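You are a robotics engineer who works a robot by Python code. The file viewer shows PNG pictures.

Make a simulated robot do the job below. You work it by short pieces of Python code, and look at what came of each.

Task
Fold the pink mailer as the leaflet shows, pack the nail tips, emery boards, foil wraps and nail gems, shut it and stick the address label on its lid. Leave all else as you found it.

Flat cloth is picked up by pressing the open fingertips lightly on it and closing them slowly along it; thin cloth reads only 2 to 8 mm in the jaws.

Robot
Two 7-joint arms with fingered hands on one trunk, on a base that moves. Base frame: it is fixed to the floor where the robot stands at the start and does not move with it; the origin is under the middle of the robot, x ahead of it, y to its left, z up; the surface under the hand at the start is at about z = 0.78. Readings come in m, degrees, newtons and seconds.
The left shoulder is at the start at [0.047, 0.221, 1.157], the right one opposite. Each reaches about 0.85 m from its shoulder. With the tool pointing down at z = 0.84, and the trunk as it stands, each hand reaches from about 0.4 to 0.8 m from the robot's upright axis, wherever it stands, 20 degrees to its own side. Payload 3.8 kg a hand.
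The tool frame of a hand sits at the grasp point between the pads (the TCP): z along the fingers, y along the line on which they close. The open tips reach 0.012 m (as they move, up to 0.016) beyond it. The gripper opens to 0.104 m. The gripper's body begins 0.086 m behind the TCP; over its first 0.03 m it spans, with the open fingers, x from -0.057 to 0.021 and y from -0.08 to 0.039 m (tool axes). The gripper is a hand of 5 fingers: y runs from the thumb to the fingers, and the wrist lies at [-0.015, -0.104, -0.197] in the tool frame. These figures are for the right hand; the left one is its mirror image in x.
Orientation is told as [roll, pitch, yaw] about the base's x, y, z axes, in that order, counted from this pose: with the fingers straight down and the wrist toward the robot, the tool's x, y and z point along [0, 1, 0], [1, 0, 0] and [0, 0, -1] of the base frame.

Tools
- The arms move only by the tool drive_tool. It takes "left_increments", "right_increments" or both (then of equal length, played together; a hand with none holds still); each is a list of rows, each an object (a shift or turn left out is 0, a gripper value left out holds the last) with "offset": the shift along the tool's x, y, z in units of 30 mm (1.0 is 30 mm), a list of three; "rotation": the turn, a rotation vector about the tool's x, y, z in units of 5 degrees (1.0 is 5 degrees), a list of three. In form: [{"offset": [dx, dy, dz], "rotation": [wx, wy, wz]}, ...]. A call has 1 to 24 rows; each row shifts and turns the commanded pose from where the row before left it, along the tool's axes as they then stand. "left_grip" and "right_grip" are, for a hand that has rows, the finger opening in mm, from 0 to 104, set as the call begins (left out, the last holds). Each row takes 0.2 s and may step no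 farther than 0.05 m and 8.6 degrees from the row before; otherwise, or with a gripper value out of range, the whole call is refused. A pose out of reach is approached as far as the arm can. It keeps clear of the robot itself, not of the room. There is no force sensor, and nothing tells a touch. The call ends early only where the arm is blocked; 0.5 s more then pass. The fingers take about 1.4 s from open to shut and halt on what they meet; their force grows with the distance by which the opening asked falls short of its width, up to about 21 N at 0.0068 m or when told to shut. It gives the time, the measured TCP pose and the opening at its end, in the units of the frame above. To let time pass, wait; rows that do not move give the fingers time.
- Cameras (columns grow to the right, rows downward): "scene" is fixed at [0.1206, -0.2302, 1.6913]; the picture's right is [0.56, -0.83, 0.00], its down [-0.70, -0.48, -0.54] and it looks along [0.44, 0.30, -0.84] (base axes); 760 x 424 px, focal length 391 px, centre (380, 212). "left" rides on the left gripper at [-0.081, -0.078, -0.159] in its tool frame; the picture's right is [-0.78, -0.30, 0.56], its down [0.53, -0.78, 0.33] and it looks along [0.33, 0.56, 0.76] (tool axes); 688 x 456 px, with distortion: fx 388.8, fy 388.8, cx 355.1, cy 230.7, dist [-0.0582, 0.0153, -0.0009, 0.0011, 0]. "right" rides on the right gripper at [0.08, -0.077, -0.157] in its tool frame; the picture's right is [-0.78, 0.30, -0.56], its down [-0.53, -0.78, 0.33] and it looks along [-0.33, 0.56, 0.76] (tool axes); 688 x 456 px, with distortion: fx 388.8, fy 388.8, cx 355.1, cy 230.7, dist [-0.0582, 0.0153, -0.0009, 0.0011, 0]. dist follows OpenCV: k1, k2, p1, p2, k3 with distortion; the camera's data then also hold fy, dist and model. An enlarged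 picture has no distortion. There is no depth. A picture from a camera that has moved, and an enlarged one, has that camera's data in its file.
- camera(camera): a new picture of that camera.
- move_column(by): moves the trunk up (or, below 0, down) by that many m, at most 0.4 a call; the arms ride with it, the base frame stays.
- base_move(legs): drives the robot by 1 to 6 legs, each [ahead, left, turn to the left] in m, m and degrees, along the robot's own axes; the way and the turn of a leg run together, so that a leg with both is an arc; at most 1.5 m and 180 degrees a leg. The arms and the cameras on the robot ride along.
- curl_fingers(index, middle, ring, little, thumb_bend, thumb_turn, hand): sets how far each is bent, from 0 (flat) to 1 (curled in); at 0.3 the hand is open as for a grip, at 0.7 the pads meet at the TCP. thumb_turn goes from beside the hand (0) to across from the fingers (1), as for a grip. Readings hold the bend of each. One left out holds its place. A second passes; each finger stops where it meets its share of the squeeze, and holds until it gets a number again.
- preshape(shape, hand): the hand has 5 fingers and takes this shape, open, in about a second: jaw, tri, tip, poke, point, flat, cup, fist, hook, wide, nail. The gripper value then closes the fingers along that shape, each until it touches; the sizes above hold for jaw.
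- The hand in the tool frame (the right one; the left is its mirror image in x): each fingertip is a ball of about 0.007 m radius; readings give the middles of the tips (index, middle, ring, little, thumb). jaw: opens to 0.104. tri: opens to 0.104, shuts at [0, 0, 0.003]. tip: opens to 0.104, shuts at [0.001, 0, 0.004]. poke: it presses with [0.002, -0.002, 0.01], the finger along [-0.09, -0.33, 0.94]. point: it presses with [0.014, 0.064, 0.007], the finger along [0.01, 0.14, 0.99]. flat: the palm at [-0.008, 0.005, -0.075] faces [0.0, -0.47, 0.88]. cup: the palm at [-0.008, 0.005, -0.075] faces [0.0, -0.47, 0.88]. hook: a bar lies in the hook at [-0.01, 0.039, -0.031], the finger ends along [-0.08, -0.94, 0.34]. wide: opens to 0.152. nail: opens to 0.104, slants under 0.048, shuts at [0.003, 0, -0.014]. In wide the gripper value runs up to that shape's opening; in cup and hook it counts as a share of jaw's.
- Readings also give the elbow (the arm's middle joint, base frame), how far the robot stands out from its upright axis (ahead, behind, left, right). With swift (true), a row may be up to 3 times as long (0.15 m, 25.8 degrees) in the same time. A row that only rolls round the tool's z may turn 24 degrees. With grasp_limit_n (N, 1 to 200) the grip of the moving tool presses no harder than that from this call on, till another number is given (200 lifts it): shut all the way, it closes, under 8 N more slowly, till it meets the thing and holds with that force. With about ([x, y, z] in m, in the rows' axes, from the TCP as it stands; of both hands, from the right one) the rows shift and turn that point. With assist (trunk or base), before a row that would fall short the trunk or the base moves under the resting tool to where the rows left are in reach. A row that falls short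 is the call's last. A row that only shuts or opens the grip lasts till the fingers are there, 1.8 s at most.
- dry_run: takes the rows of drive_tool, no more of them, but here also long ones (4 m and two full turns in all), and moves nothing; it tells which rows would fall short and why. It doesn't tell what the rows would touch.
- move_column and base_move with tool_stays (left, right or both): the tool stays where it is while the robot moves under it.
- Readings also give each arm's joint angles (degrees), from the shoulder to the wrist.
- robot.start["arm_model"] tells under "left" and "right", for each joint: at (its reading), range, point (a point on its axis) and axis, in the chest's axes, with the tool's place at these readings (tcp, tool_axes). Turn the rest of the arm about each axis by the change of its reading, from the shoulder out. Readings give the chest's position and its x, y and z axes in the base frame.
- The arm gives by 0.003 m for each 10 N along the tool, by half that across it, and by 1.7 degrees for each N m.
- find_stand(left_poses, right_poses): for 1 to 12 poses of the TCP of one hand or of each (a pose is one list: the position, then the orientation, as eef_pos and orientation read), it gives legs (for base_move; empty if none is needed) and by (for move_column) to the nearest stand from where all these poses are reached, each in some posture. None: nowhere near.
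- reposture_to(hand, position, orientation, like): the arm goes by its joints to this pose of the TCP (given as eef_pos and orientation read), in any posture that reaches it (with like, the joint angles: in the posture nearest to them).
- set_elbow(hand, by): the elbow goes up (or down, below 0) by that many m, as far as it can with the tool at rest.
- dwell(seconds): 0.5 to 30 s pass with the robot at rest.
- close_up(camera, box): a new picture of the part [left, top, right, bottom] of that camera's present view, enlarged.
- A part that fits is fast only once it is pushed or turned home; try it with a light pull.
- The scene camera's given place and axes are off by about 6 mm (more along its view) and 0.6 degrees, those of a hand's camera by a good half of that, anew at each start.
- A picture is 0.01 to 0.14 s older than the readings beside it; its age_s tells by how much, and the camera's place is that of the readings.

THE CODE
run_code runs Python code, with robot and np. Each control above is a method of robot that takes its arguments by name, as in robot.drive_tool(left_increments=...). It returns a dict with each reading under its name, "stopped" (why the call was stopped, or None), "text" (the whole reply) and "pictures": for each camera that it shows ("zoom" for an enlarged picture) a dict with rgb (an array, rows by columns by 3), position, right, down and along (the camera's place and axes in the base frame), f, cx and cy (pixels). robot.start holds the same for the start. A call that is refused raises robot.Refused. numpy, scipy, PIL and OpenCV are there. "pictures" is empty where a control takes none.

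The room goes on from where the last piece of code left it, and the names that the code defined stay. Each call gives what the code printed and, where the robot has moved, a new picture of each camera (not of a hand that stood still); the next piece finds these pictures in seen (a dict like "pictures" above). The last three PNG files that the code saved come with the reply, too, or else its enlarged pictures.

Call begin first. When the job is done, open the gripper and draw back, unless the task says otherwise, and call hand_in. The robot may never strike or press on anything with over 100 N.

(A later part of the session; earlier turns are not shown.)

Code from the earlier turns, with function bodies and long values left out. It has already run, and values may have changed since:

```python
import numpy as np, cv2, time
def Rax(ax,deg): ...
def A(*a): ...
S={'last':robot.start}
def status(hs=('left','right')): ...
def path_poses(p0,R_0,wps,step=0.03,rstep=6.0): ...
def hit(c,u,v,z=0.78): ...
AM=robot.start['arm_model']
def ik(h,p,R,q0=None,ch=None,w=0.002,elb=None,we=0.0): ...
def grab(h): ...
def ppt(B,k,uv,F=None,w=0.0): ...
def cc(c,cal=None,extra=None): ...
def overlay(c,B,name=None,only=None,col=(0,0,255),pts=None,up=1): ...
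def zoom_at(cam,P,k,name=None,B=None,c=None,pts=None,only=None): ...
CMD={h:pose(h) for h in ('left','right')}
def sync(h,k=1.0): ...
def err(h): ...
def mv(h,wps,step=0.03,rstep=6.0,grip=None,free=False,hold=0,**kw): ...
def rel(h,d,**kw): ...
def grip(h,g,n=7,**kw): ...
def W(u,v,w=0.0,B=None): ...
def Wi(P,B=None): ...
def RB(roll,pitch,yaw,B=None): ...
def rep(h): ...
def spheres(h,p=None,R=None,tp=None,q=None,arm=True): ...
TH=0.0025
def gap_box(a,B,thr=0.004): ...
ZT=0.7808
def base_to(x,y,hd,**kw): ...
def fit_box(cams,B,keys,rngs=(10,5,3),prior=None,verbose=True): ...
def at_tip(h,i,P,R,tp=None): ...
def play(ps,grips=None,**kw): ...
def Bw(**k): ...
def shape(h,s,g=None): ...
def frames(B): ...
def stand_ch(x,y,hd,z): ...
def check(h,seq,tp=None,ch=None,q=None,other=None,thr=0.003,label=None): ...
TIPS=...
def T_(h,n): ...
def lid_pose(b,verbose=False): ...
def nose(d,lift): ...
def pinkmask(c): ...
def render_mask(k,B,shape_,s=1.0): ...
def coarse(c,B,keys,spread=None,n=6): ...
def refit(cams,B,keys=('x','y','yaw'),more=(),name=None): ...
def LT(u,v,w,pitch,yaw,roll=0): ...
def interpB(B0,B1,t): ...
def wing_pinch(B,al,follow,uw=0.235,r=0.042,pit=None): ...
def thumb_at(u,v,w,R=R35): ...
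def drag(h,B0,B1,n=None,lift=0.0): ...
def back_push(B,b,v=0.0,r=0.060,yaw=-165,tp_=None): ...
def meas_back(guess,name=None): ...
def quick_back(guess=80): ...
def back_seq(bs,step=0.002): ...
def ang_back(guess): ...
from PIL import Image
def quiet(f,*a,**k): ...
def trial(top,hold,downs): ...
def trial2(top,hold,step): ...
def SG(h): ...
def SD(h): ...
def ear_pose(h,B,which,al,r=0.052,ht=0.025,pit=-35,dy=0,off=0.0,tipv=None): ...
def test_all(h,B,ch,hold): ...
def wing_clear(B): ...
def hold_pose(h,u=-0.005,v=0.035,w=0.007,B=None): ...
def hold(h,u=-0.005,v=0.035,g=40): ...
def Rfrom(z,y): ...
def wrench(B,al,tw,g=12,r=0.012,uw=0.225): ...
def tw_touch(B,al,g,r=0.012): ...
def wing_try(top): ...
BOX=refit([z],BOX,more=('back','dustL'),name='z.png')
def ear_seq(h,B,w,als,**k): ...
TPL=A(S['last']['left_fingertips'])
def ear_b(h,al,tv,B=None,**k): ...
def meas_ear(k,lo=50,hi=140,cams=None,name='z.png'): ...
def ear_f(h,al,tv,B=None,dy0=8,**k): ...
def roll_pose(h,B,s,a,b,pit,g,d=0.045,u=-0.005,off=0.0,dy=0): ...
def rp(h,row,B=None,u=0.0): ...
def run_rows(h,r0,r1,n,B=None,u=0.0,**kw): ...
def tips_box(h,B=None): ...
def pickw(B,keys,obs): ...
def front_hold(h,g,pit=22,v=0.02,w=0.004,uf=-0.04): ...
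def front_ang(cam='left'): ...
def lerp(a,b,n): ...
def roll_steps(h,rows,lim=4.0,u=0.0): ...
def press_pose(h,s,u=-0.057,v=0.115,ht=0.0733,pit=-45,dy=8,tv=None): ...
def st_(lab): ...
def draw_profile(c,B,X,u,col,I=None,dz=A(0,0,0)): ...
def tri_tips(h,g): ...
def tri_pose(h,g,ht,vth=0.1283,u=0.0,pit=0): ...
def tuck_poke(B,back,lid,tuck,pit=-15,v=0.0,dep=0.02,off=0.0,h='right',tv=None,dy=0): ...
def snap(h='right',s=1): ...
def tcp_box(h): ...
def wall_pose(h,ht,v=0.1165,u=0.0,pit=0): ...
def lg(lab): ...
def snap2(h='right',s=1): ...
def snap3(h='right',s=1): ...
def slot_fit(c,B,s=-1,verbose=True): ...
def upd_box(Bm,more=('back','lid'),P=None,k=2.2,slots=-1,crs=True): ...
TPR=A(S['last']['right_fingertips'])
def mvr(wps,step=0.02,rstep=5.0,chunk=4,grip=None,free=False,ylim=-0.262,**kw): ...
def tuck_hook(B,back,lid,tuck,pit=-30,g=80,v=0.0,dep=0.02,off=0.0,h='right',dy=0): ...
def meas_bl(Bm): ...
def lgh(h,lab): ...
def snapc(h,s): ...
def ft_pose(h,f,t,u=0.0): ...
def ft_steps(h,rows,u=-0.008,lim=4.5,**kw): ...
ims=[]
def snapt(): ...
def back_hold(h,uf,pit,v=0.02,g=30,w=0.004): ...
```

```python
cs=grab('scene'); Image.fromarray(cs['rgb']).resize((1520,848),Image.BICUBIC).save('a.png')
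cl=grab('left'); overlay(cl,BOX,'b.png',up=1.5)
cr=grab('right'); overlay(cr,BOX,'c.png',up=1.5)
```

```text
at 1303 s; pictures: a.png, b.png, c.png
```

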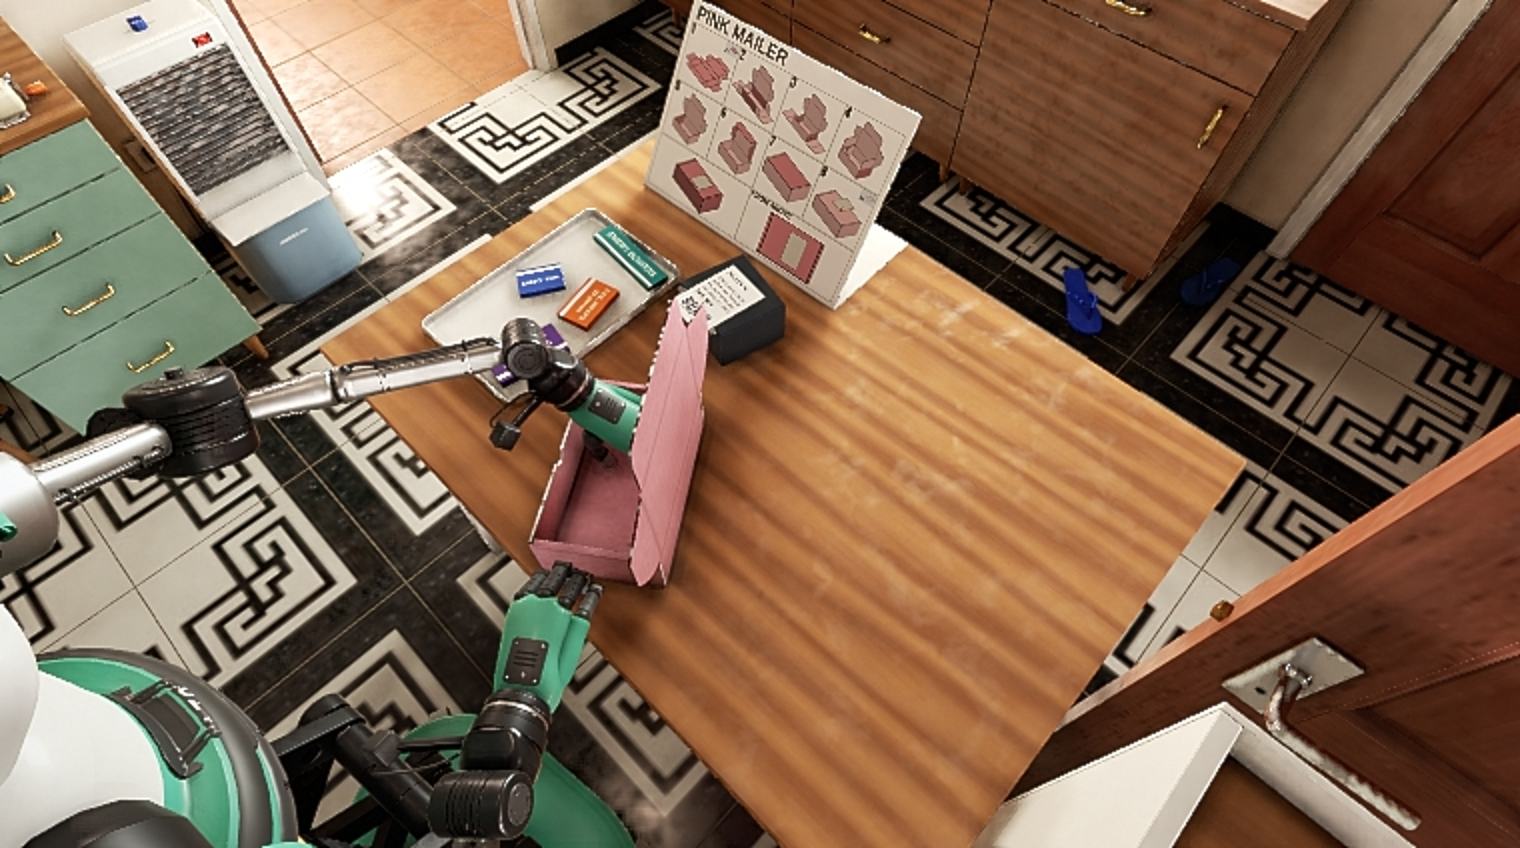

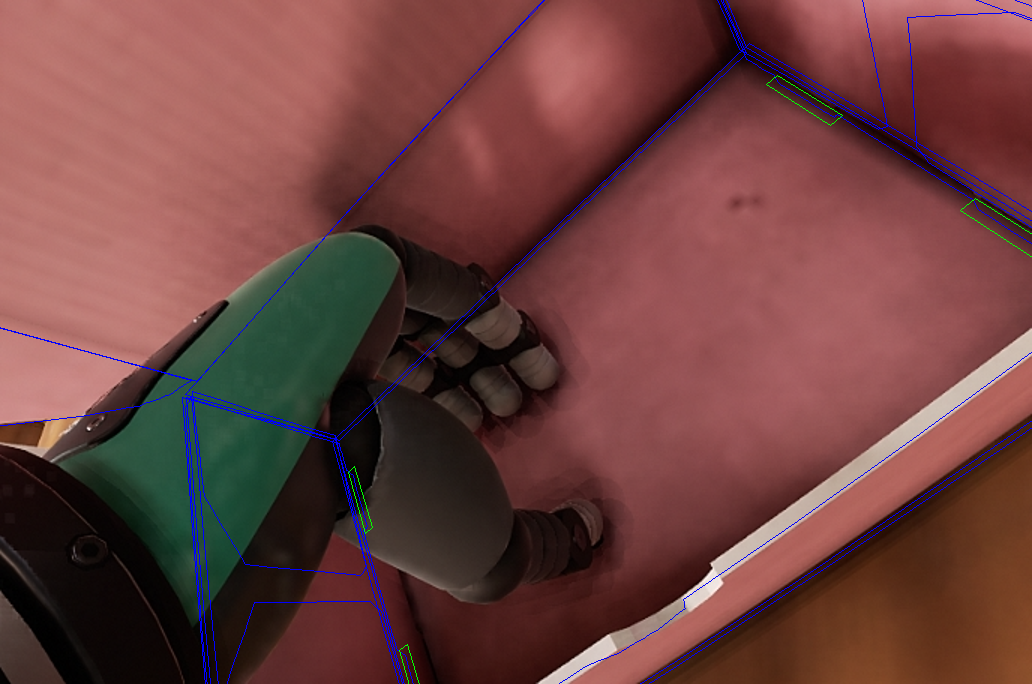

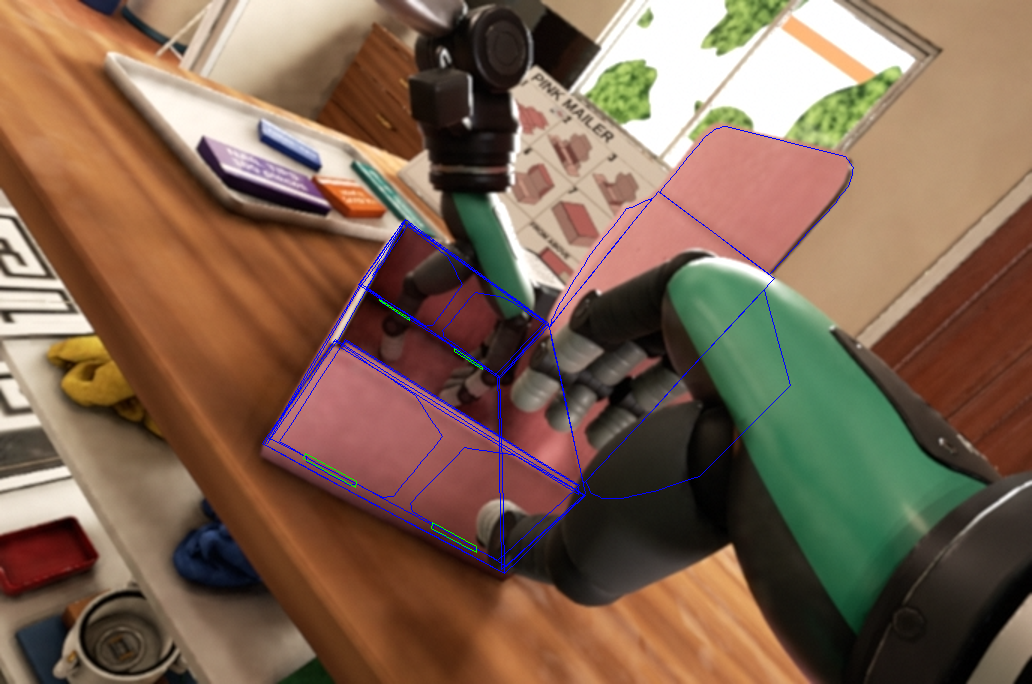

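```python
print(AM['left']['range'],AM['right']['range'],TPL,TPR,TIPS['point'])
def wing_pose(h,B,al,r=0.048,uf=0.222,pit=-35,dy=0,off=0.0,tipv=None,roll=0):
    sg=SG(h); k='dust'+SD(h); B2=dict(B); B2[k]=al
    P=ppt(B2,k,[(uf,sg*(0.109+r))],w=-TH-0.007-off)[0]
    return at_tip(h,0,P,RB(roll,pit,sg*(-90+dy),B),(T_(h,'point')[0] if tipv is None else tipv)),B2
B0=Bw(x=0.416,y=0.174)
for pit in (-25,-40):
  for dy0,dy1 in ((-20,10),(-10,20)):
    print('pit',pit,dy0,dy1)
    seq=[(al,)+wing_pose('right',B0,al,pit=pit,dy=float(np.interp(al,[0,125],[dy0,dy1]))) for al in (0,30,60,90,110,125)]
    check('right',seq,tp=T_('right','point'),other=spheres('left'))
print('left holds')
for uf in (0.0,0.01,0.02):
  for pit in (20,28,36):
    tg=back_hold('left',uf,pit,v=0.035,g=30)
    check('left',[((uf,pit),tg,dict(B0,dustR=125))],tp=T_('left',30),thr=0.02)
```

```text
[[-66.0, 170.0], [-23.0, 147.0], [-147.0, 147.0], [2.0, 144.0], [-164.0, 164.0], [-115.0, 115.0], [-172.0, 172.0]] [[-66.0, 170.0], [-23.0, 147.0], [-147.0, 147.0], [2.0, 144.0], [-164.0, 164.0], [-115.0, 115.0], [-172.0, 172.0]] [[-0.0144  0.0584  0.0032]
 [ 0.0102 -0.007  -0.0583]
 [ 0.0253 -0.0107 -0.062 ]
 [ 0.0371 -0.0091 -0.0668]
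 [-0.0165  0.0312 -0.0271]] [[ 0.0146  0.0629  0.0008]
 [-0.0096 -0.0066 -0.0575]
 [-0.0246 -0.0094 -0.0623]
 [-0.0373 -0.01   -0.0668]
 [ 0.0179  0.0306 -0.0267]] [[ 0.0145  0.0647 -0.0014]
 [-0.0096 -0.0083 -0.053 ]
 [-0.0243 -0.0102 -0.057 ]
 [-0.0383 -0.0108 -0.0611]
 [ 0.0177  0.0337 -0.0276]]
pit -25 -20 10
0 [-16.  48.   3. 129.  74. -41. -32.]  elb [-0.14 -0.27  1.01] (0.171, 'index3', 'palm') [] ['dustR:index3(out) 0']
30 [-20.  37.   1. 136.  52. -44. -20.]  elb [-0.17 -0.23  0.98] (0.162, 'index3', 'palm') [] ['dustR:index3(out) -0']
60 [-20.  25.  -5. 140.  32. -49. -11.]  elb [-0.18 -0.18  0.95] (0.141, 'index3', 'cam') [] ['dustR:index3(out) -0']
90 [-18.  13. -12. 139.  14. -52.  -7.]  elb [-0.18 -0.12  0.93] (0.12, 'index2', 'cam') [] ['dustR:index3(out) -0']
110 [-17.   7. -16. 138.   4. -53.  -4.]  elb [-0.18 -0.08  0.92] (0.106, 'index3', 'palm') [] ['dustR:index3(out) 0']
125 [-16.   2. -18. 136.  -3. -53.  -2.]  elb [-0.17 -0.06  0.92] (0.095, 'index3', 'palm') [] ['dustR:index3(out) 0']
pit -25 -10 20
0 [-20.  74.  -7. 136.  30. -20.  29.]  elb [-0.11 -0.34  1.11] (0.171, 'index3', 'palm') ['CABINET:elbow -10'] ['dustR:index3(out) 0']
30 [-19.  58. -11. 142.  15. -34.  31.]  elb [-0.14 -0.3   1.04] (0.162, 'index3', 'palm') ['CABINET:elbow 24'] ['dustR:index3(out) -0']
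60 [-15.  43. -20. 143.   1. -47.  32.]  elb [-0.15 -0.25  0.99] (0.141, 'index2', 'cam') [] ['dustR:index3(out) -0']
90 [-11.  31. -28. 141. -12. -56.  33.]  elb [-0.14 -0.19  0.95] (0.119, 'index2', 'cam') [] ['dustR:index3(out) -0']
110 [ -8.  24. -32. 138. -19. -60.  34.]  elb [-0.13 -0.16  0.93] (0.106, 'index3', 'palm') [] ['dustR:index3(out) 0']
125 [ -6.  19. -34. 135. -24. -62.  36.]  elb [-0.12 -0.14  0.92] (0.095, 'index3', 'palm') [] ['dustR:index3(out) 0']
pit -40 -20 10
0 [-13.  73. -19. 122.   6.  11.  45.]  elb [-0.1  -0.33  1.1 ] (0.171, 'index3', 'palm') ['CABINET:elbow -7'] ['dustR:index3(out) 0']
30 [-22.  61. -13. 129.   2.  -1.  41.]  elb [-0.14 -0.31  1.06] (0.162, 'index3', 'palm') ['CABINET:elbow 15'] ['dustR:index3(out) -0']
60 [-22.  48. -16. 133.  -5. -13.  38.]  elb [-0.16 -0.27  1.01] (0.141, 'index3', 'cam') [] ['dustR:index3(out) -0']
90 [-19.  35. -21. 133. -14. -22.  35.]  elb [-0.17 -0.22  0.97] (0.12, 'index3', 'cam') [] ['dustR:index3(out) -0']
110 [-18.  27. -23. 131. -19. -26.  33.]  elb [-0.17 -0.18  0.95] (0.106, 'index3', 'palm') [] ['dustR:index3(out) 0']
125 [-17.  21. -24. 130. -24. -28.  33.]  elb [-0.17 -0.15  0.94] (0.095, 'index3', 'palm') [] ['dustR:index3(out) 0']
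pit -40 -10 20
0 [-26.  61.  -8. 128.   9.  -1.  34.]  elb [-0.15 -0.31  1.06] (0.171, 'index3', 'palm') ['CABINET:elbow 15'] ['dustR:index3(out) -0']
30 [-29.  46.  -9. 134.   1. -11.  30.]  elb [-0.19 -0.26  1.01] (0.162, 'index3', 'palm') [] ['dustR:index3(out) -0']
60 [-28.  30. -15. 136. -10. -19.  26.]  elb [-0.21 -0.19  0.97] (0.141, 'index3', 'cam') [] ['dustR:index3(out) -0']
90 [-27.  15. -20. 134. -22. -24.  23.]  elb [-0.22 -0.12  0.95] (0.12, 'index3', 'cam') [] ['dustR:index3(out) -0']
110 [-26.   5. -22. 131. -29. -25.  22.]  elb [-0.22 -0.07  0.94] (0.106, 'index3', 'palm') [] ['dustR:index3(out) 0']
125 [-26.  -2. -22. 129. -35. -25.  22.]  elb [-0.22 -0.04  0.94] (0.095, 'index3', 'palm') [] ['dustR:index3(out) 0']
left holds
(0.0, 20) [ 63.  17. -68.  61.  65. -70. -25.]  elb [0.17 0.43 1.06]  ['table:index3 -1'] ['base:index3(in) -3']
(0.0, 28) [ 67.  10. -71.  52.  64. -75. -24.]  elb [0.18 0.4  1.08]  ['table:index3 -1'] ['base:index3(in) -3', 'back:index1(in) 19', 'lid:index1(in) 19']
(0.0, 36) [ 71.   1. -74.  38.  64. -80. -27.]  elb [0.19 0.35 1.09]  ['table:middle2 -3'] ['base:middle2(in) -6', 'back:index1(in) 10', 'lid:palm(in) 10', 'tuck:wrist(in) 17', 'dustR:cam(in) 3']
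(0.01, 20) [ 64.  15. -68.  59.  65. -69. -25.]  elb [0.17 0.42 1.06]  ['table:index3 -1'] ['base:index3(in) -3', 'back:middle1(in) 20', 'lid:middle1(in) 19']
(0.01, 28) [ 68.   8. -71.  49.  65. -75. -25.]  elb [0.19 0.39 1.08]  ['table:index3 -1'] ['base:index3(in) -3', 'back:middle1(in) 9', 'lid:middle1(in) 9', 'dustR:cam(in) 13']
(0.01, 36) [ 72.  -3. -74.  32.  64. -79. -29.]  elb [0.19 0.33 1.1 ]  ['table:middle2 -3'] ['base:middle2(in) -6', 'back:index1(in) -0', 'lid:palm(in) 0', 'tuck:wrist(in) 7', 'dustR:cam(in) 1']
(0.02, 20) [ 65.  12. -69.  56.  66. -69. -26.]  elb [0.18 0.41 1.07]  ['table:index3 -1'] ['base:index3(in) -3', 'back:middle1(in) 10', 'lid:middle1(in) 9']
(0.02, 28) [ 69.   5. -72.  45.  65. -74. -26.]  elb [0.19 0.37 1.08]  ['table:index3 -1'] ['base:index3(in) -3', 'back:index1(in) -1', 'lid:index1(in) -1', 'dustR:cam(in) 6']
(0.02, 36) [ 73.  -8. -74.  23.  65. -77. -32.]  elb [0.19 0.31 1.11]  ['table:middle2 -3'] ['base:middle2(in) -6', 'back:index1(in) -10', 'lid:palm(in) -10', 'tuck:wrist(in) -3', 'dustR:cam(in) 3']
at 1303 s; pictures: none, as the robot has not moved
```

```python
print(S['last'].keys())
tgl=CMD['left']
for st in [(-0.12,0.16,-1.6,1.205),(-0.17,0.17,-1.6,1.205),(-0.17,0.20,-10,1.205),(-0.16,0.19,-15,1.22)]:
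    ch=stand_ch(*st); print('==',st)
    check('left',[('hold',tgl,None)],tp=T_('left',40),ch=ch)
    kw=dict(r=0.045,uf=0.21,pit=-32)
    p0=wing_pose('right',B0,0,dy=-18,off=0.02,**kw)[0]
    out=(p0[0]+Rax('z',B0['yaw'])@A(0,-0.05,0),p0[1])
    out0=(out[0]+Rax('z',B0['yaw'])@A(-0.1,0,0),RB(0,-35,90))
    seq=[('o0',out0,B0),('o1',out,B0),('p0',p0,B0)]+[(al,)+wing_pose('right',B0,al,dy=float(np.interp(al,[0,125],[-18,10])),**kw) for al in (0,60,125)]
    check('right',seq,tp=T_('right','point'),ch=ch,q=A(-20,30,-15,135,0,-25,25))
```

```text
dict_keys(['stopped', 'text', 'time_s', 'left_eef_pos', 'left_orientation', 'left_opening', 'left_shape', 'left_bend', 'left_fingertips', 'left_joint angles', 'left_elbow', 'right_eef_pos', 'right_orientation', 'right_opening', 'right_shape', 'right_bend', 'right_fingertips', 'right_joint angles', 'right_elbow', "right joints allow a turn about the tool's z of", 'trunk travel left (down, up)', 'robot x, y, heading', 'stands out', 'chest position', 'chest axes', 'pictures'])
== (-0.12, 0.16, -1.6, 1.205)
hold [ 55.  24. -60.  67.  78. -57. -45.]  elb [0.15 0.47 1.03]  ['table:index3 -1'] 
o0 [-43.  36.  -8. 143.  -3. -16.  21.] UNREACH 0.002 0.5 elb [-0.25 -0.23  1.02]  [] []
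o1 [-57.  78.  22. 129.   6.   8.  49.]  elb [-0.13 -0.35  1.15]  ['CABINET:elbow -23'] []
p0 [-65.  99.  28. 124.  80.  16. -13.]  elb [-0.03 -0.35  1.2 ]  ['CABINET:elbow -18'] []
0 [-65. 102.  27. 126.  94.  18. -26.]  elb [-0.02 -0.35  1.2 ]  ['CABINET:elbow -15'] ['dustR:index3(out) 0']
60 [-65. 129.  19. 136. 137.  56. -48.]  elb [ 0.09 -0.29  1.24]  [] ['dustR:index3(out) 0']
125 [-65. 146.  27. 135. 163.  70. -45.] UNREACH 0.014 3.6 elb [ 0.15 -0.22  1.26]  [] ['dustR:index3(out) 0']
== (-0.17, 0.17, -1.6, 1.205)
hold [ 62.  12. -58.  44.  81. -58. -57.]  elb [0.13 0.42 1.06]  ['table:index3 -1'] 
o0 [-30.  41. -10. 139.   2. -21.  24.]  elb [-0.25 -0.24  1.  ]  [] []
o1 [-13.  83. -18. 120.   9.  10.  52.]  elb [-0.13 -0.34  1.15]  ['CABINET:elbow -16'] []
p0 [ 32.  78. -59. 114. -13.   7.  76.]  elb [-0.09 -0.33  1.13]  ['CABINET:elbow -5'] []
0 [ 32.  77. -60. 117. -13.   3.  75.]  elb [-0.09 -0.33  1.13]  ['CABINET:elbow -4'] ['dustR:index3(out) 0']
60 [ 26.  69. -59. 128. -19. -25.  78.]  elb [-0.09 -0.32  1.09]  ['CABINET:elbow 11'] ['dustR:index3(out) 0']
125 [ 28.  52. -61. 125. -19. -49.  73.]  elb [-0.05 -0.27  1.02]  [] ['dustR:index3(out) 0']
== (-0.17, 0.2, -10, 1.205)
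hold [ 57.  23. -57.  57.  79. -56. -47.]  elb [0.15 0.46 1.04]  ['table:index3 -1'] 
o0 [-16.  50. -20. 134.  11. -20.  24.]  elb [-0.25 -0.23  1.01]  [] []
o1 [ -3.  50.  -7. 112. 100. -38. -59.]  elb [-0.21 -0.24  1.01]  [] []
p0 [  9.  44. -16. 106.  93. -40. -54.]  elb [-0.16 -0.23  0.99]  [] []
0 [  8.  44. -17. 109.  90. -38. -50.]  elb [-0.17 -0.23  0.99]  [] ['dustR:index3(out) 0']
60 [ -5.  24. -12. 122.  47. -40. -27.]  elb [-0.21 -0.13  0.93]  [] ['dustR:index3(out) 0']
125 [ -6.  -1. -15. 120.  14. -42. -18.]  elb [-0.2  -0.01  0.91]  [] ['dustR:index3(out) 0']
== (-0.16, 0.19, -15, 1.22)
hold [ 51.  33. -56.  66.  80. -53. -44.]  elb [0.16 0.48 1.05]  ['table:index3 -1'] 
o0 [ -8.  47. -30. 129.  12. -20.  20.]  elb [-0.26 -0.22  1.01]  [] []
o1 [  1.  36.  -9. 108.  89. -49. -59.]  elb [-0.21 -0.2   0.98]  [] []
p0 [ 11.  31. -15. 102.  84. -49. -56.]  elb [-0.17 -0.18  0.97]  [] []
0 [  9.  30. -16. 105.  81. -47. -54.]  elb [-0.17 -0.18  0.96]  [] ['dustR:index3(out) 0']
60 [ -4.  15. -15. 118.  47. -44. -35.]  elb [-0.21 -0.1   0.93]  [] ['dustR:index3(out) 0']
125 [ -8.  -7. -17. 116.  16. -41. -27.]  elb [-0.2   0.02  0.93]  [] ['dustR:index3(out) 0']
at 1303 s; pictures: none, as the robot has not moved
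```

```python
print(S['last']['stands out'])
print(hit(cc(cs),(130,178),0.0) if True else '', hit(cc(cs),(45,215),0.0))
```

```text
[0.624, 0.349, 0.392, 0.431]
Traceback (most recent call last):
  File "code211", line 3, in <module>
    print(hit(cc(cs),(130,178),0.0) if True else '', hit(cc(cs),(45,215),0.0))
          ~~~^^^^^^^^^^^^^^^^^^^^^^
  File "code4", line 13, in hit
    o,d=ray(c,u,v); return o+d*(z-o[2])/d[2]
        ~~~^^^^^^^
  File "code4", line 6, in ray
    x=(u-c['cx'])/c['f']; y=(v-c['cy'])/c.get('fy',c['f'])
       ~^~~~~~~~
TypeError: unsupported operand type(s) for -: 'tuple' and 'float'
at 1303 s; pictures: none, as the robot has not moved
```

```python
print(hit(cc(cs),133,178,0.0), hit(cc(cs),45,215,0.0))
```

```text
[0.4267 1.585  0.    ] [0.0244 1.7536 0.    ]
at 1303 s; pictures: none, as the robot has not moved
```

```python
hl=CMD['left']
mv('left',(hl[0]+A(0,0,0.010),hl[1]),step=0.005)
base_to(-0.16,0.19,-15,tool_stays='left')
status()
```

```text
[-0.1625, 0.1921, -14.8] None
left [0.438, 0.1904, 0.7997] [0.1, 0.1, -73.1] open 0.0396 jaw J [52.7, 35.1, -55.3, 70.4, 79.0, -54.8, -40.3] elb [0.1598, 0.4855, 1.0441]
right [0.1624, 0.0432, 0.9027] [0.1, -35.0, 13.0] open 0.0336 jaw J [-28.2, 31.4, -20.9, 143.8, -6.2, -30.1, 19.4] elb [-0.3301, -0.1391, 0.9721]
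t 1307.2 stopped None base [-0.1625, 0.1921, -14.8] chest [-0.1648, 0.1927, 1.2049]
at 1307 s; pictures: scene, right, left
```

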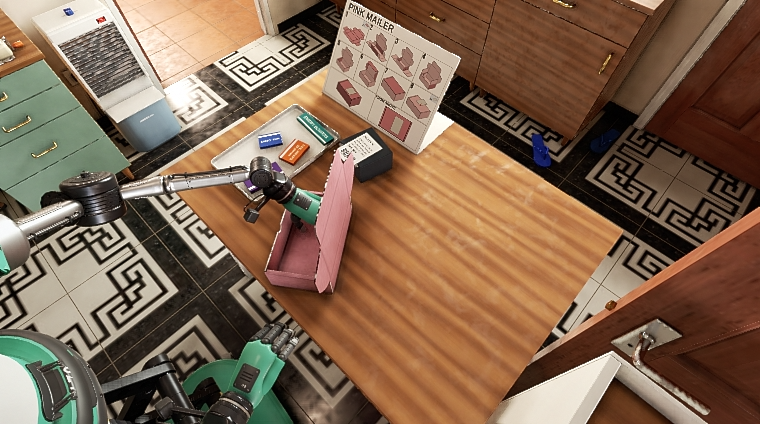

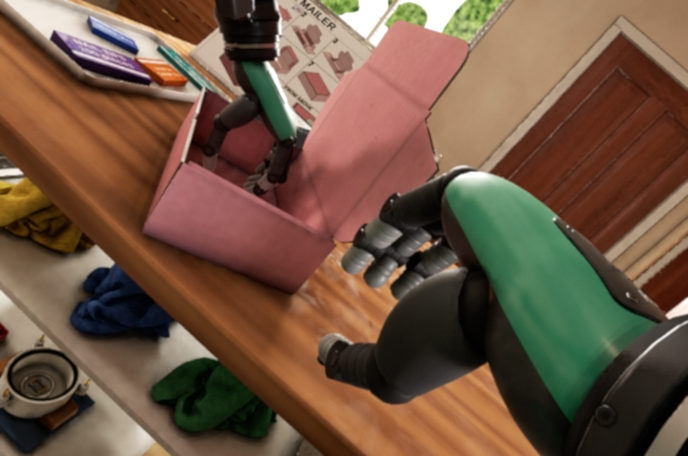

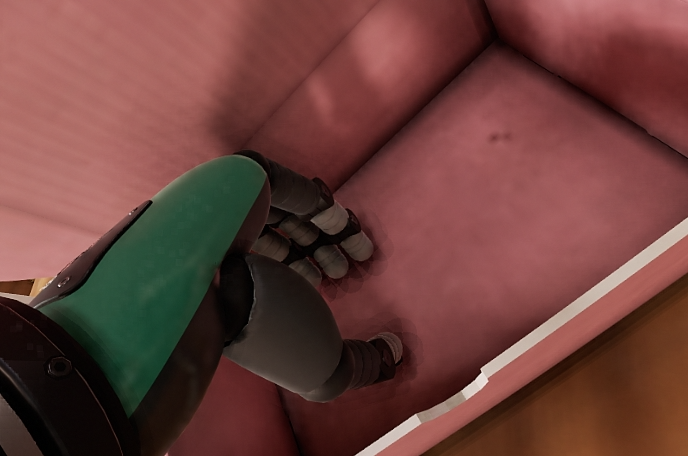

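```python
mv('left',(A(*CMD['left'][0][:2],ZT+0.0027+0.007),hl[1]),step=0.004); rep('left')
shape('right','point')
print(np.round(S['last']['right_fingertips'],4))
zs=zoom_at('scene',W(0,-0.03,0.12),2.0)
zr=zoom_at('right',W(0.02,-0.10,0.12),1.7)
B3=fit_box([zs,zr],B0,['x','y','yaw','back','lid','tuck','dustR'],rngs=(5,3,2.5))
overlay(zs,B3,'a.png'); overlay(zr,B3,'b.png')
```

```text
left err mm [ 1.  -0.6  4. ] deg [-0.3 -0.1 -0.1] bend [0.55, 0.55, 0.55, 0.54, 0.54, 1.0] J [52.6, 34.1, -55.2, 68.4, 79.6, -54.7, -42.1] elb [0.1619, 0.4842, 1.0416]
[[ 0.0143  0.0622 -0.0009]
 [-0.0109 -0.0069 -0.0564]
 [-0.0251 -0.0105 -0.0616]
 [-0.0362 -0.0105 -0.0673]
 [ 0.0177  0.0313 -0.0276]]
{'x': 0.4173, 'y': 0.1749, 'yaw': -64.654, 'back': 85.3057, 'lid': 7.6223, 'tuck': 2.3987, 'dustR': 0.9337} n 73 med 0.38
at 1311 s; pictures: scene, right, left, a.png, b.png
```

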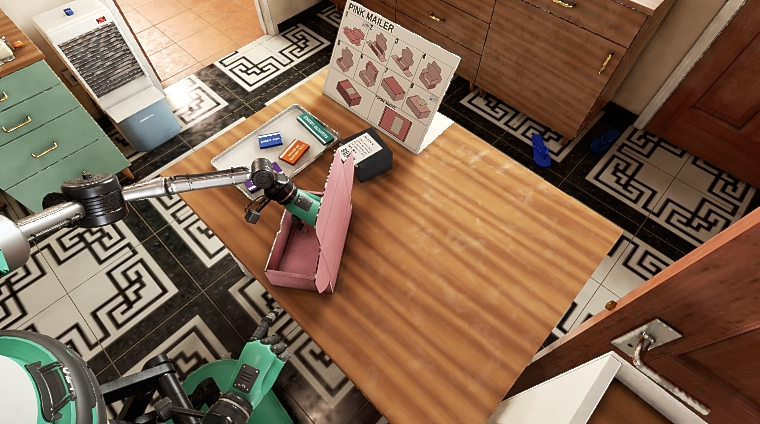

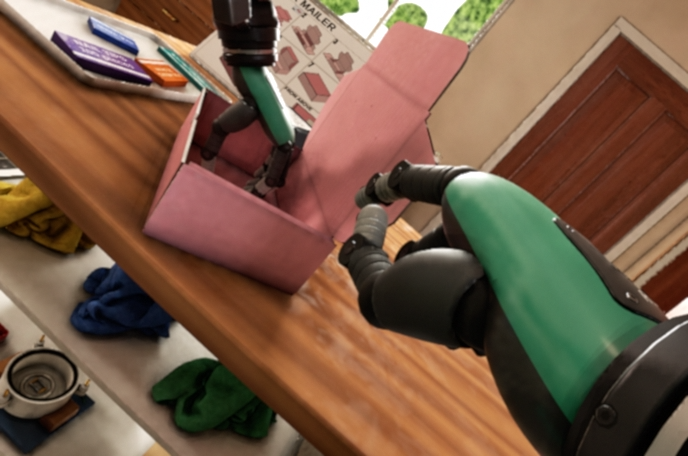

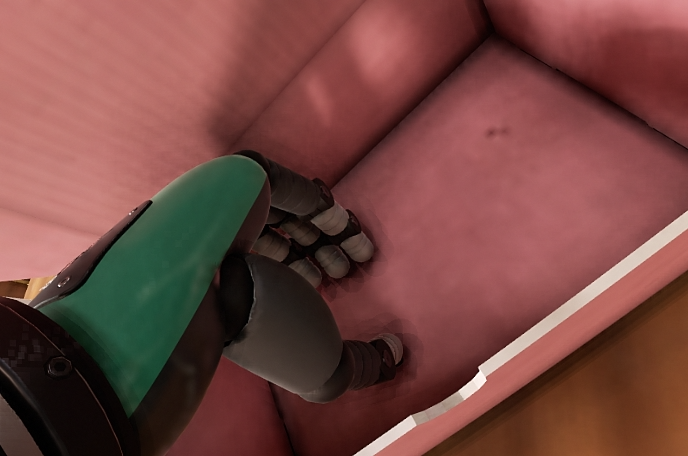

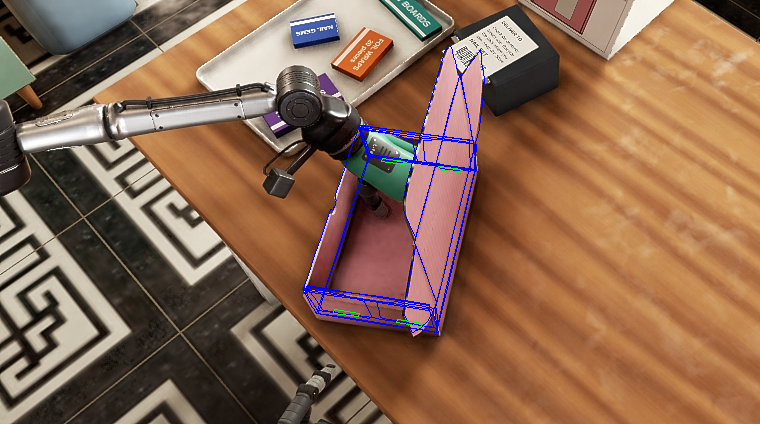

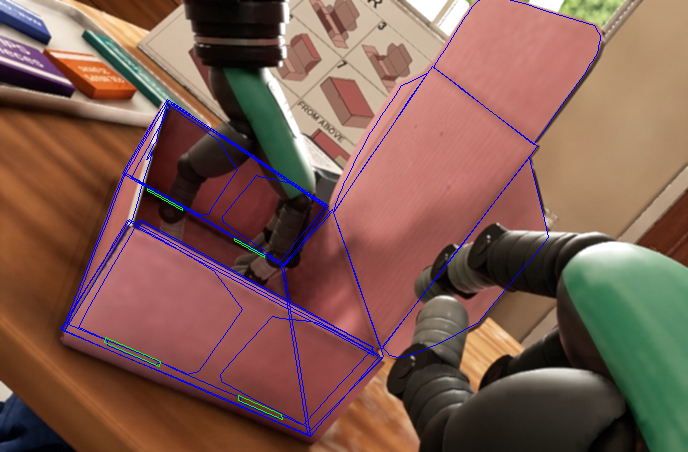

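```python
for k in ('x','y','yaw','back','lid','tuck'): BOX[k]=B3[k]
BOX['x']-=0.001
B0=dict(BOX)
tvr=A(S['last']['right_fingertips'][0])
def wr(al,off=0.0,B=None,r=0.045,uf=0.21): return wing_pose('right',B or B0,al,r=r,uf=uf,pit=-32,dy=float(np.interp(al,[0,125],[-18,10])),off=off,tipv=tvr)
p0=wr(0,0.02)[0]
out=(p0[0]+Rax('z',B0['yaw'])@A(0,-0.05,0),p0[1])
ps=path_poses(*CMD['right'],[out,p0],0.03,8)
check('right',[(i,p,B0) for i,p in enumerate(ps)],tp=T_('right','point'),thr=0.01)
```

```text
0 [-20.  43. -19. 140.   7. -27.  21.]  elb [-0.3  -0.2   0.99]  [] []
1 [-10.  56. -23. 134.  20. -20.  21.]  elb [-0.26 -0.25  1.03]  [] []
2 [  8.  67. -37. 128.  34. -10.  17.]  elb [-0.22 -0.29  1.07]  ['CABINET:elbow 29'] []
3 [  4.  59. -25. 120.  90. -21. -42.]  elb [-0.22 -0.27  1.04]  [] []
4 [  9.  53. -22. 110. 102. -35. -58.]  elb [-0.2  -0.26  1.02]  [] []
5 [ 15.  49. -26. 107.  98. -35. -55.]  elb [-0.18 -0.25  1.01]  [] []
6 [ 20.  46. -29. 104.  95. -36. -53.]  elb [-0.16 -0.24  1.  ]  [] []
at 1311 s; pictures: none, as the robot has not moved
```

```python
c0=CMD['right']
w1=(W(0.02,-0.25,0.115),RB(0,-22,95))
w2=(W(0.10,-0.265,0.11),RB(0,-25,104))
ps=path_poses(*CMD['right'],[w1,w2,p0],0.03,8)
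check('right',[(i,p,B0) for i,p in enumerate(ps)],tp=T_('right','point'),thr=0.01)
print(Wi(c0[0]),Wi(out[0]),Wi(p0[0]))
```

```text
0 [-18.  38. -23. 142.   6. -36.  17.]  elb [-0.29 -0.18  0.97]  [] []
1 [ -7.  43. -27. 139.  19. -41.  14.]  elb [-0.25 -0.21  0.98]  [] []
2 [  4.  45. -30. 135.  32. -46.   8.]  elb [-0.21 -0.22  0.98]  [] []
3 [  6.  52. -28. 132.  44. -38.   1.]  elb [-0.21 -0.25  1.01]  [] []
4 [  8.  58. -28. 128.  58. -32.  -9.]  elb [-0.21 -0.27  1.04]  [] []
5 [  9.  61. -27. 123.  77. -30. -26.]  elb [-0.21 -0.28  1.05]  [] []
6 [ 13.  56. -28. 117.  83. -32. -36.]  elb [-0.2  -0.27  1.03]  [] []
7 [ 16.  50. -28. 111.  89. -34. -44.]  elb [-0.18 -0.25  1.01]  [] ['dustR:index3(out) 8']
8 [ 19.  45. -28. 104.  94. -37. -53.]  elb [-0.16 -0.24  1.  ]  [] []
[ 0.0103 -0.2858  0.1192] [ 0.1369 -0.2497  0.1005] [ 0.1369 -0.1997  0.1005]
at 1311 s; pictures: none, as the robot has not moved
```

```python
w2=(W(0.125,-0.26,0.105),RB(0,-25,106))
mvr([w1,w2,p0],step=0.02,rstep=5,free=True)
rep('right')
tvr=A(S['last']['right_fingertips'][0])
play({'right':[wr(0,0.01)[0],wr(0,0.003)[0]]+[wr(a)[0] for a in range(0,61,5)]}); rep('right')
zs=zoom_at('scene',W(0.03,-0.08,0.12),3.0,'a.png',B=dict(B0,dustR=60))
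zr=zoom_at('right',W(0.05,-0.11,0.12),1.3,'b.png',B=dict(B0,dustR=60))
```

```text
elbow lowered -0.2788 -> [-0.2224, -0.2376, 0.9925]
elbow min y -0.2788 [-0.1629, -0.222, 0.9804]
right err mm [-1.  -1.1 -1. ] deg [0.  0.2 0. ] bend [0.29, 1.0, 1.0, 1.0, 0.99, 0.87] J [15.8, 40.9, -22.6, 104.1, 89.9, -41.7, -52.1] elb [-0.1629, -0.222, 0.9804]
right err mm [-1.2 -3.3  1.4] deg [ 0.  -0.2 -0.3] bend [0.29, 1.0, 1.0, 1.0, 0.99, 0.87] J [3.2, 31.1, -23.4, 120.1, 44.3, -35.3, -16.8] elb [-0.1993, -0.1732, 0.9439]
at 1321 s; pictures: scene, right, a.png, b.png
```

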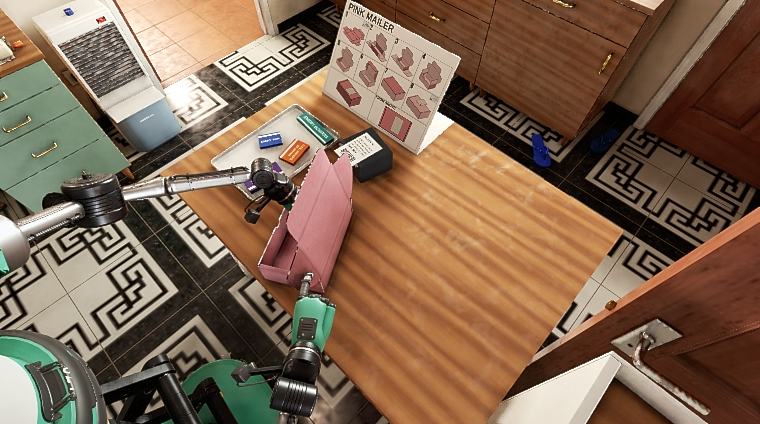

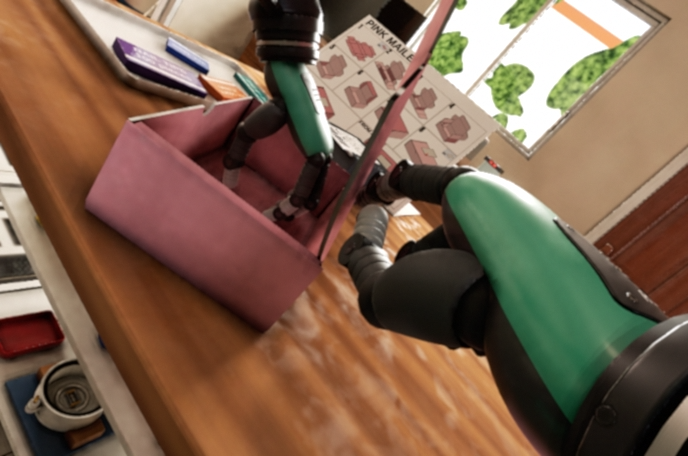

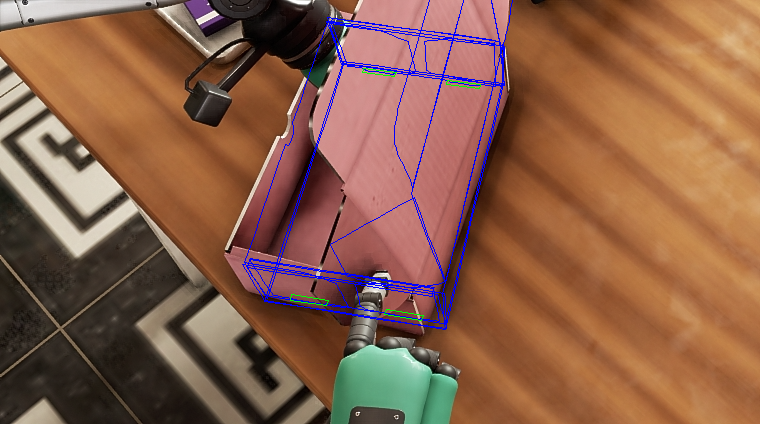

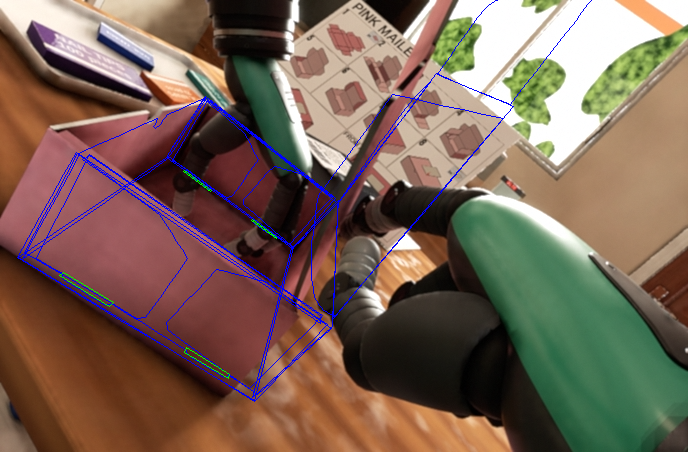

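```python
zs=zoom_at('scene',W(0.0,-0.02,0.12),2.2)
zr=grab('right'); zl=grab('left')
Bm=dict(B0,yaw=B0['yaw']-8,lid=25,dustR=12)
Bm=coarse(zs,Bm,['yaw','lid'])
B3=fit_box([zs,zr,zl],Bm,['x','y','yaw','back','lid','tuck','dustR'],rngs=(12,8,5,3))
overlay(zs,B3,'a.png'); overlay(zr,B3,'b.png',up=1.3); overlay(zl,B3,'c.png')
print(np.round(S['last']['left_fingertips'],4), err('left'))
```

```text
{'x': 0.4165, 'y': 0.1832, 'yaw': -70.4568, 'back': 82.8921, 'lid': 22.9861, 'tuck': -2.0086, 'dustR': 3.9212} n 86 med 0.49
[[-0.0069  0.0262  0.0035]
 [ 0.0114  0.0279  0.004 ]
 [ 0.0271  0.0281  0.0003]
 [ 0.0418  0.0299 -0.0117]
 [ 0.0002 -0.0275  0.002 ]] (array([ 0.9, -0.6,  5.2]), array([-0.2877, -0.085 , -0.1352]))
at 1321 s; pictures: a.png, b.png, c.png
```

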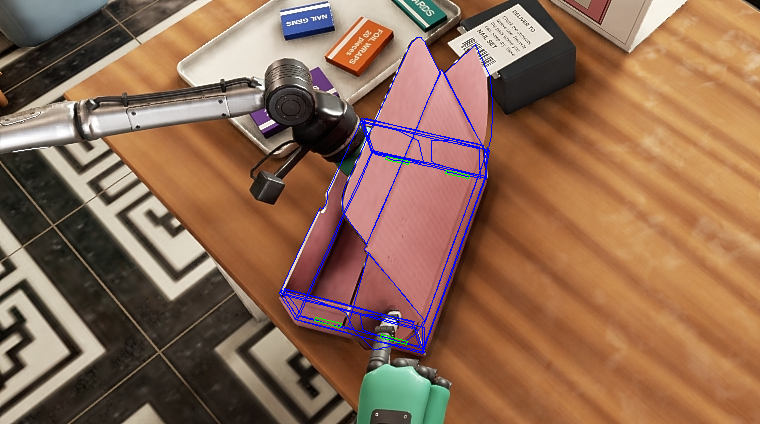

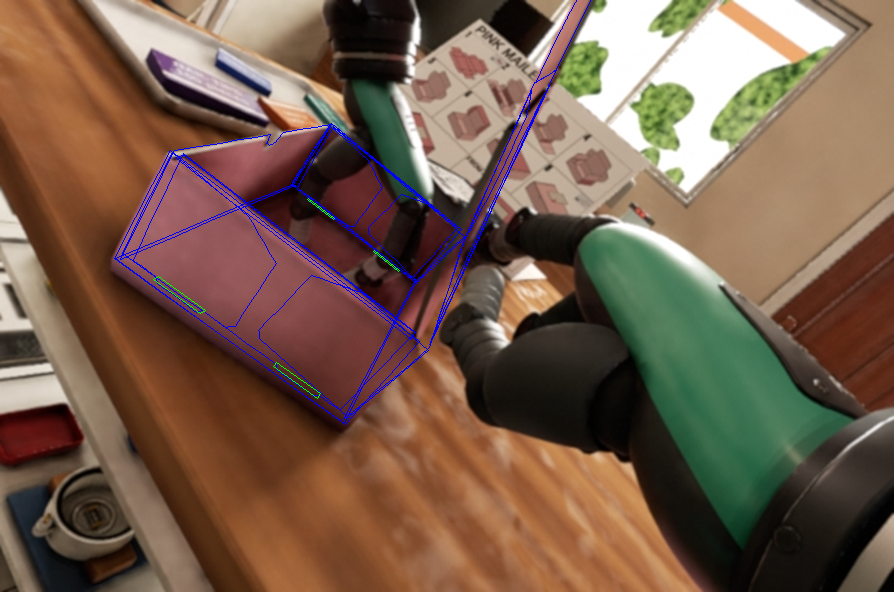

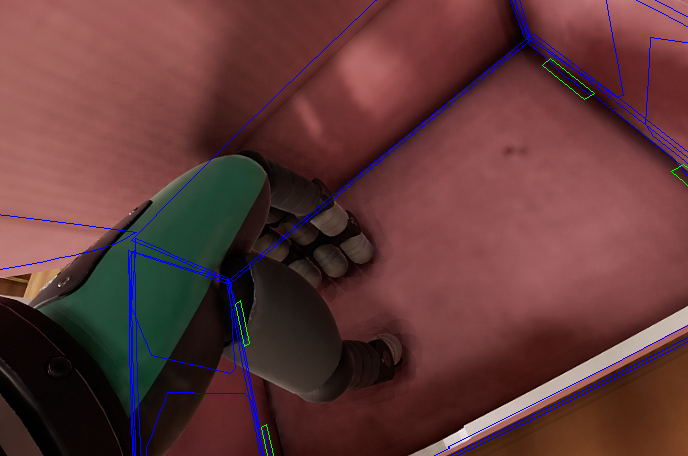

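```python
play({'right':[wr(a)[0] for a in (55,45,35,25,15,5,0)]+[wr(0,0.012)[0]]}); sync('right',0.3)
zs=zoom_at('scene',W(0.0,-0.02,0.12),2.2)
zr=grab('right'); zl=grab('left')
Bm=dict(B3,back=85,lid=14,dustR=3)
Bm=coarse(zs,Bm,['yaw','lid'])
B4=fit_box([zs,zr,zl],Bm,['x','y','yaw','back','lid','tuck','dustR'],rngs=(10,6,4,3))
overlay(zs,B4,'a.png'); overlay(zr,B4,'b.png',up=1.3); overlay(zl,B4,'c.png')
```

```text
{'x': 0.4181, 'y': 0.184, 'yaw': -70.6188, 'back': 84.5427, 'lid': 10.4873, 'tuck': -0.8738, 'dustR': 3.2949} n 98 med 0.62
at 1323 s; pictures: scene, right, a.png, b.png, c.png
```

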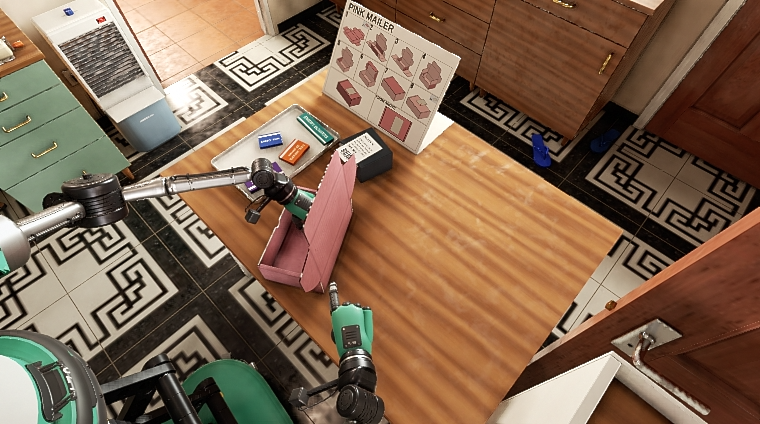

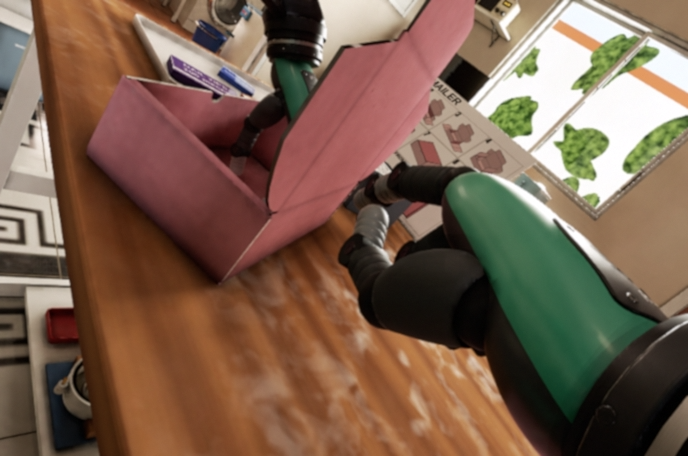

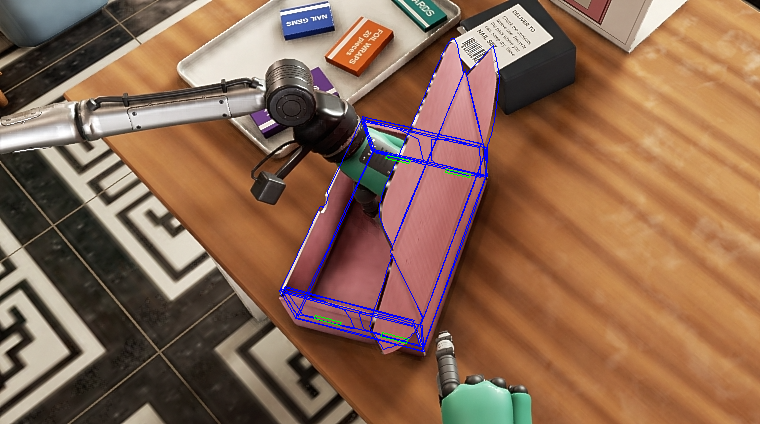

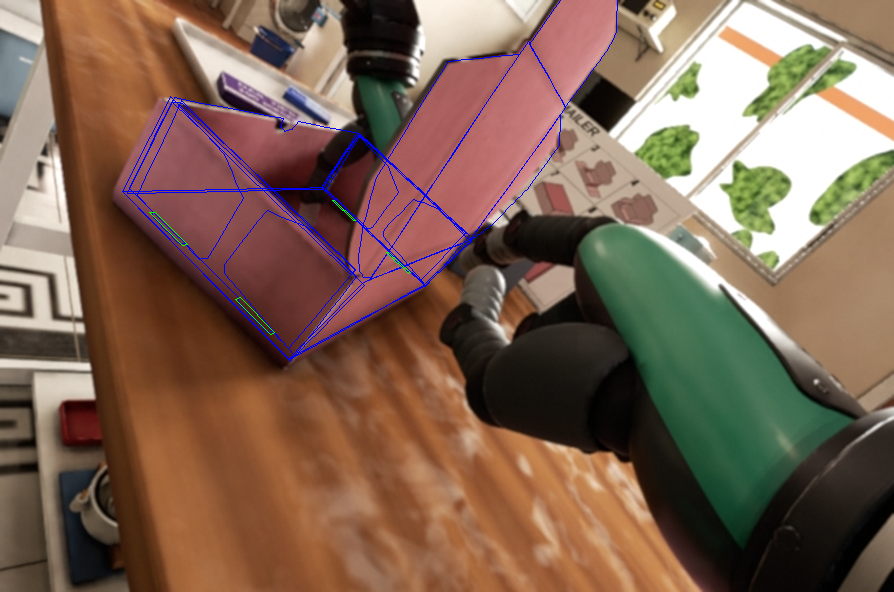

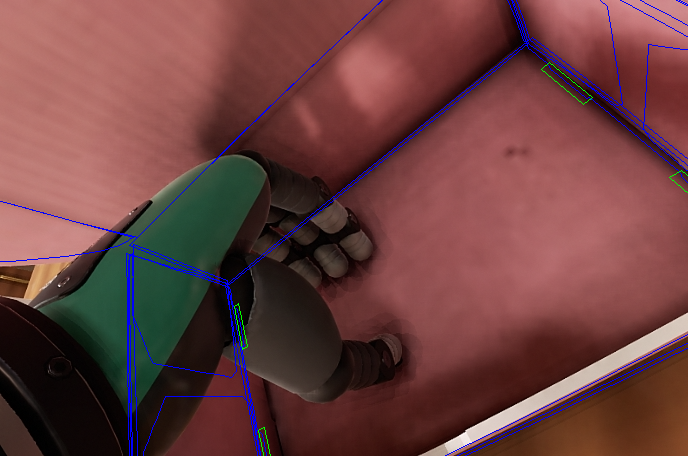

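```python
for k in ('x','y','yaw','back','lid','tuck','dustR'): BOX[k]=B4[k]
z1=zoom_at('right',W(0.08,-0.118,0.076),5,'a.png')
z2=zoom_at('scene',W(0.07,-0.118,0.076),6,'b.png')
# fingertip in wing frame at the pushed state
tg=wr(60)[0]; P=tg[0]+tg[1]@tvr
for b,l in ((83,23),(87,18)):
    R,t=frames(dict(B3,back=b,lid=l,dustR=0))['dustR']; print((P-t)@R)
```

```text
[ 0.2119 -0.1368  0.0007]
[ 0.2102 -0.1368 -0.0029]
at 1323 s; pictures: a.png, b.png
```

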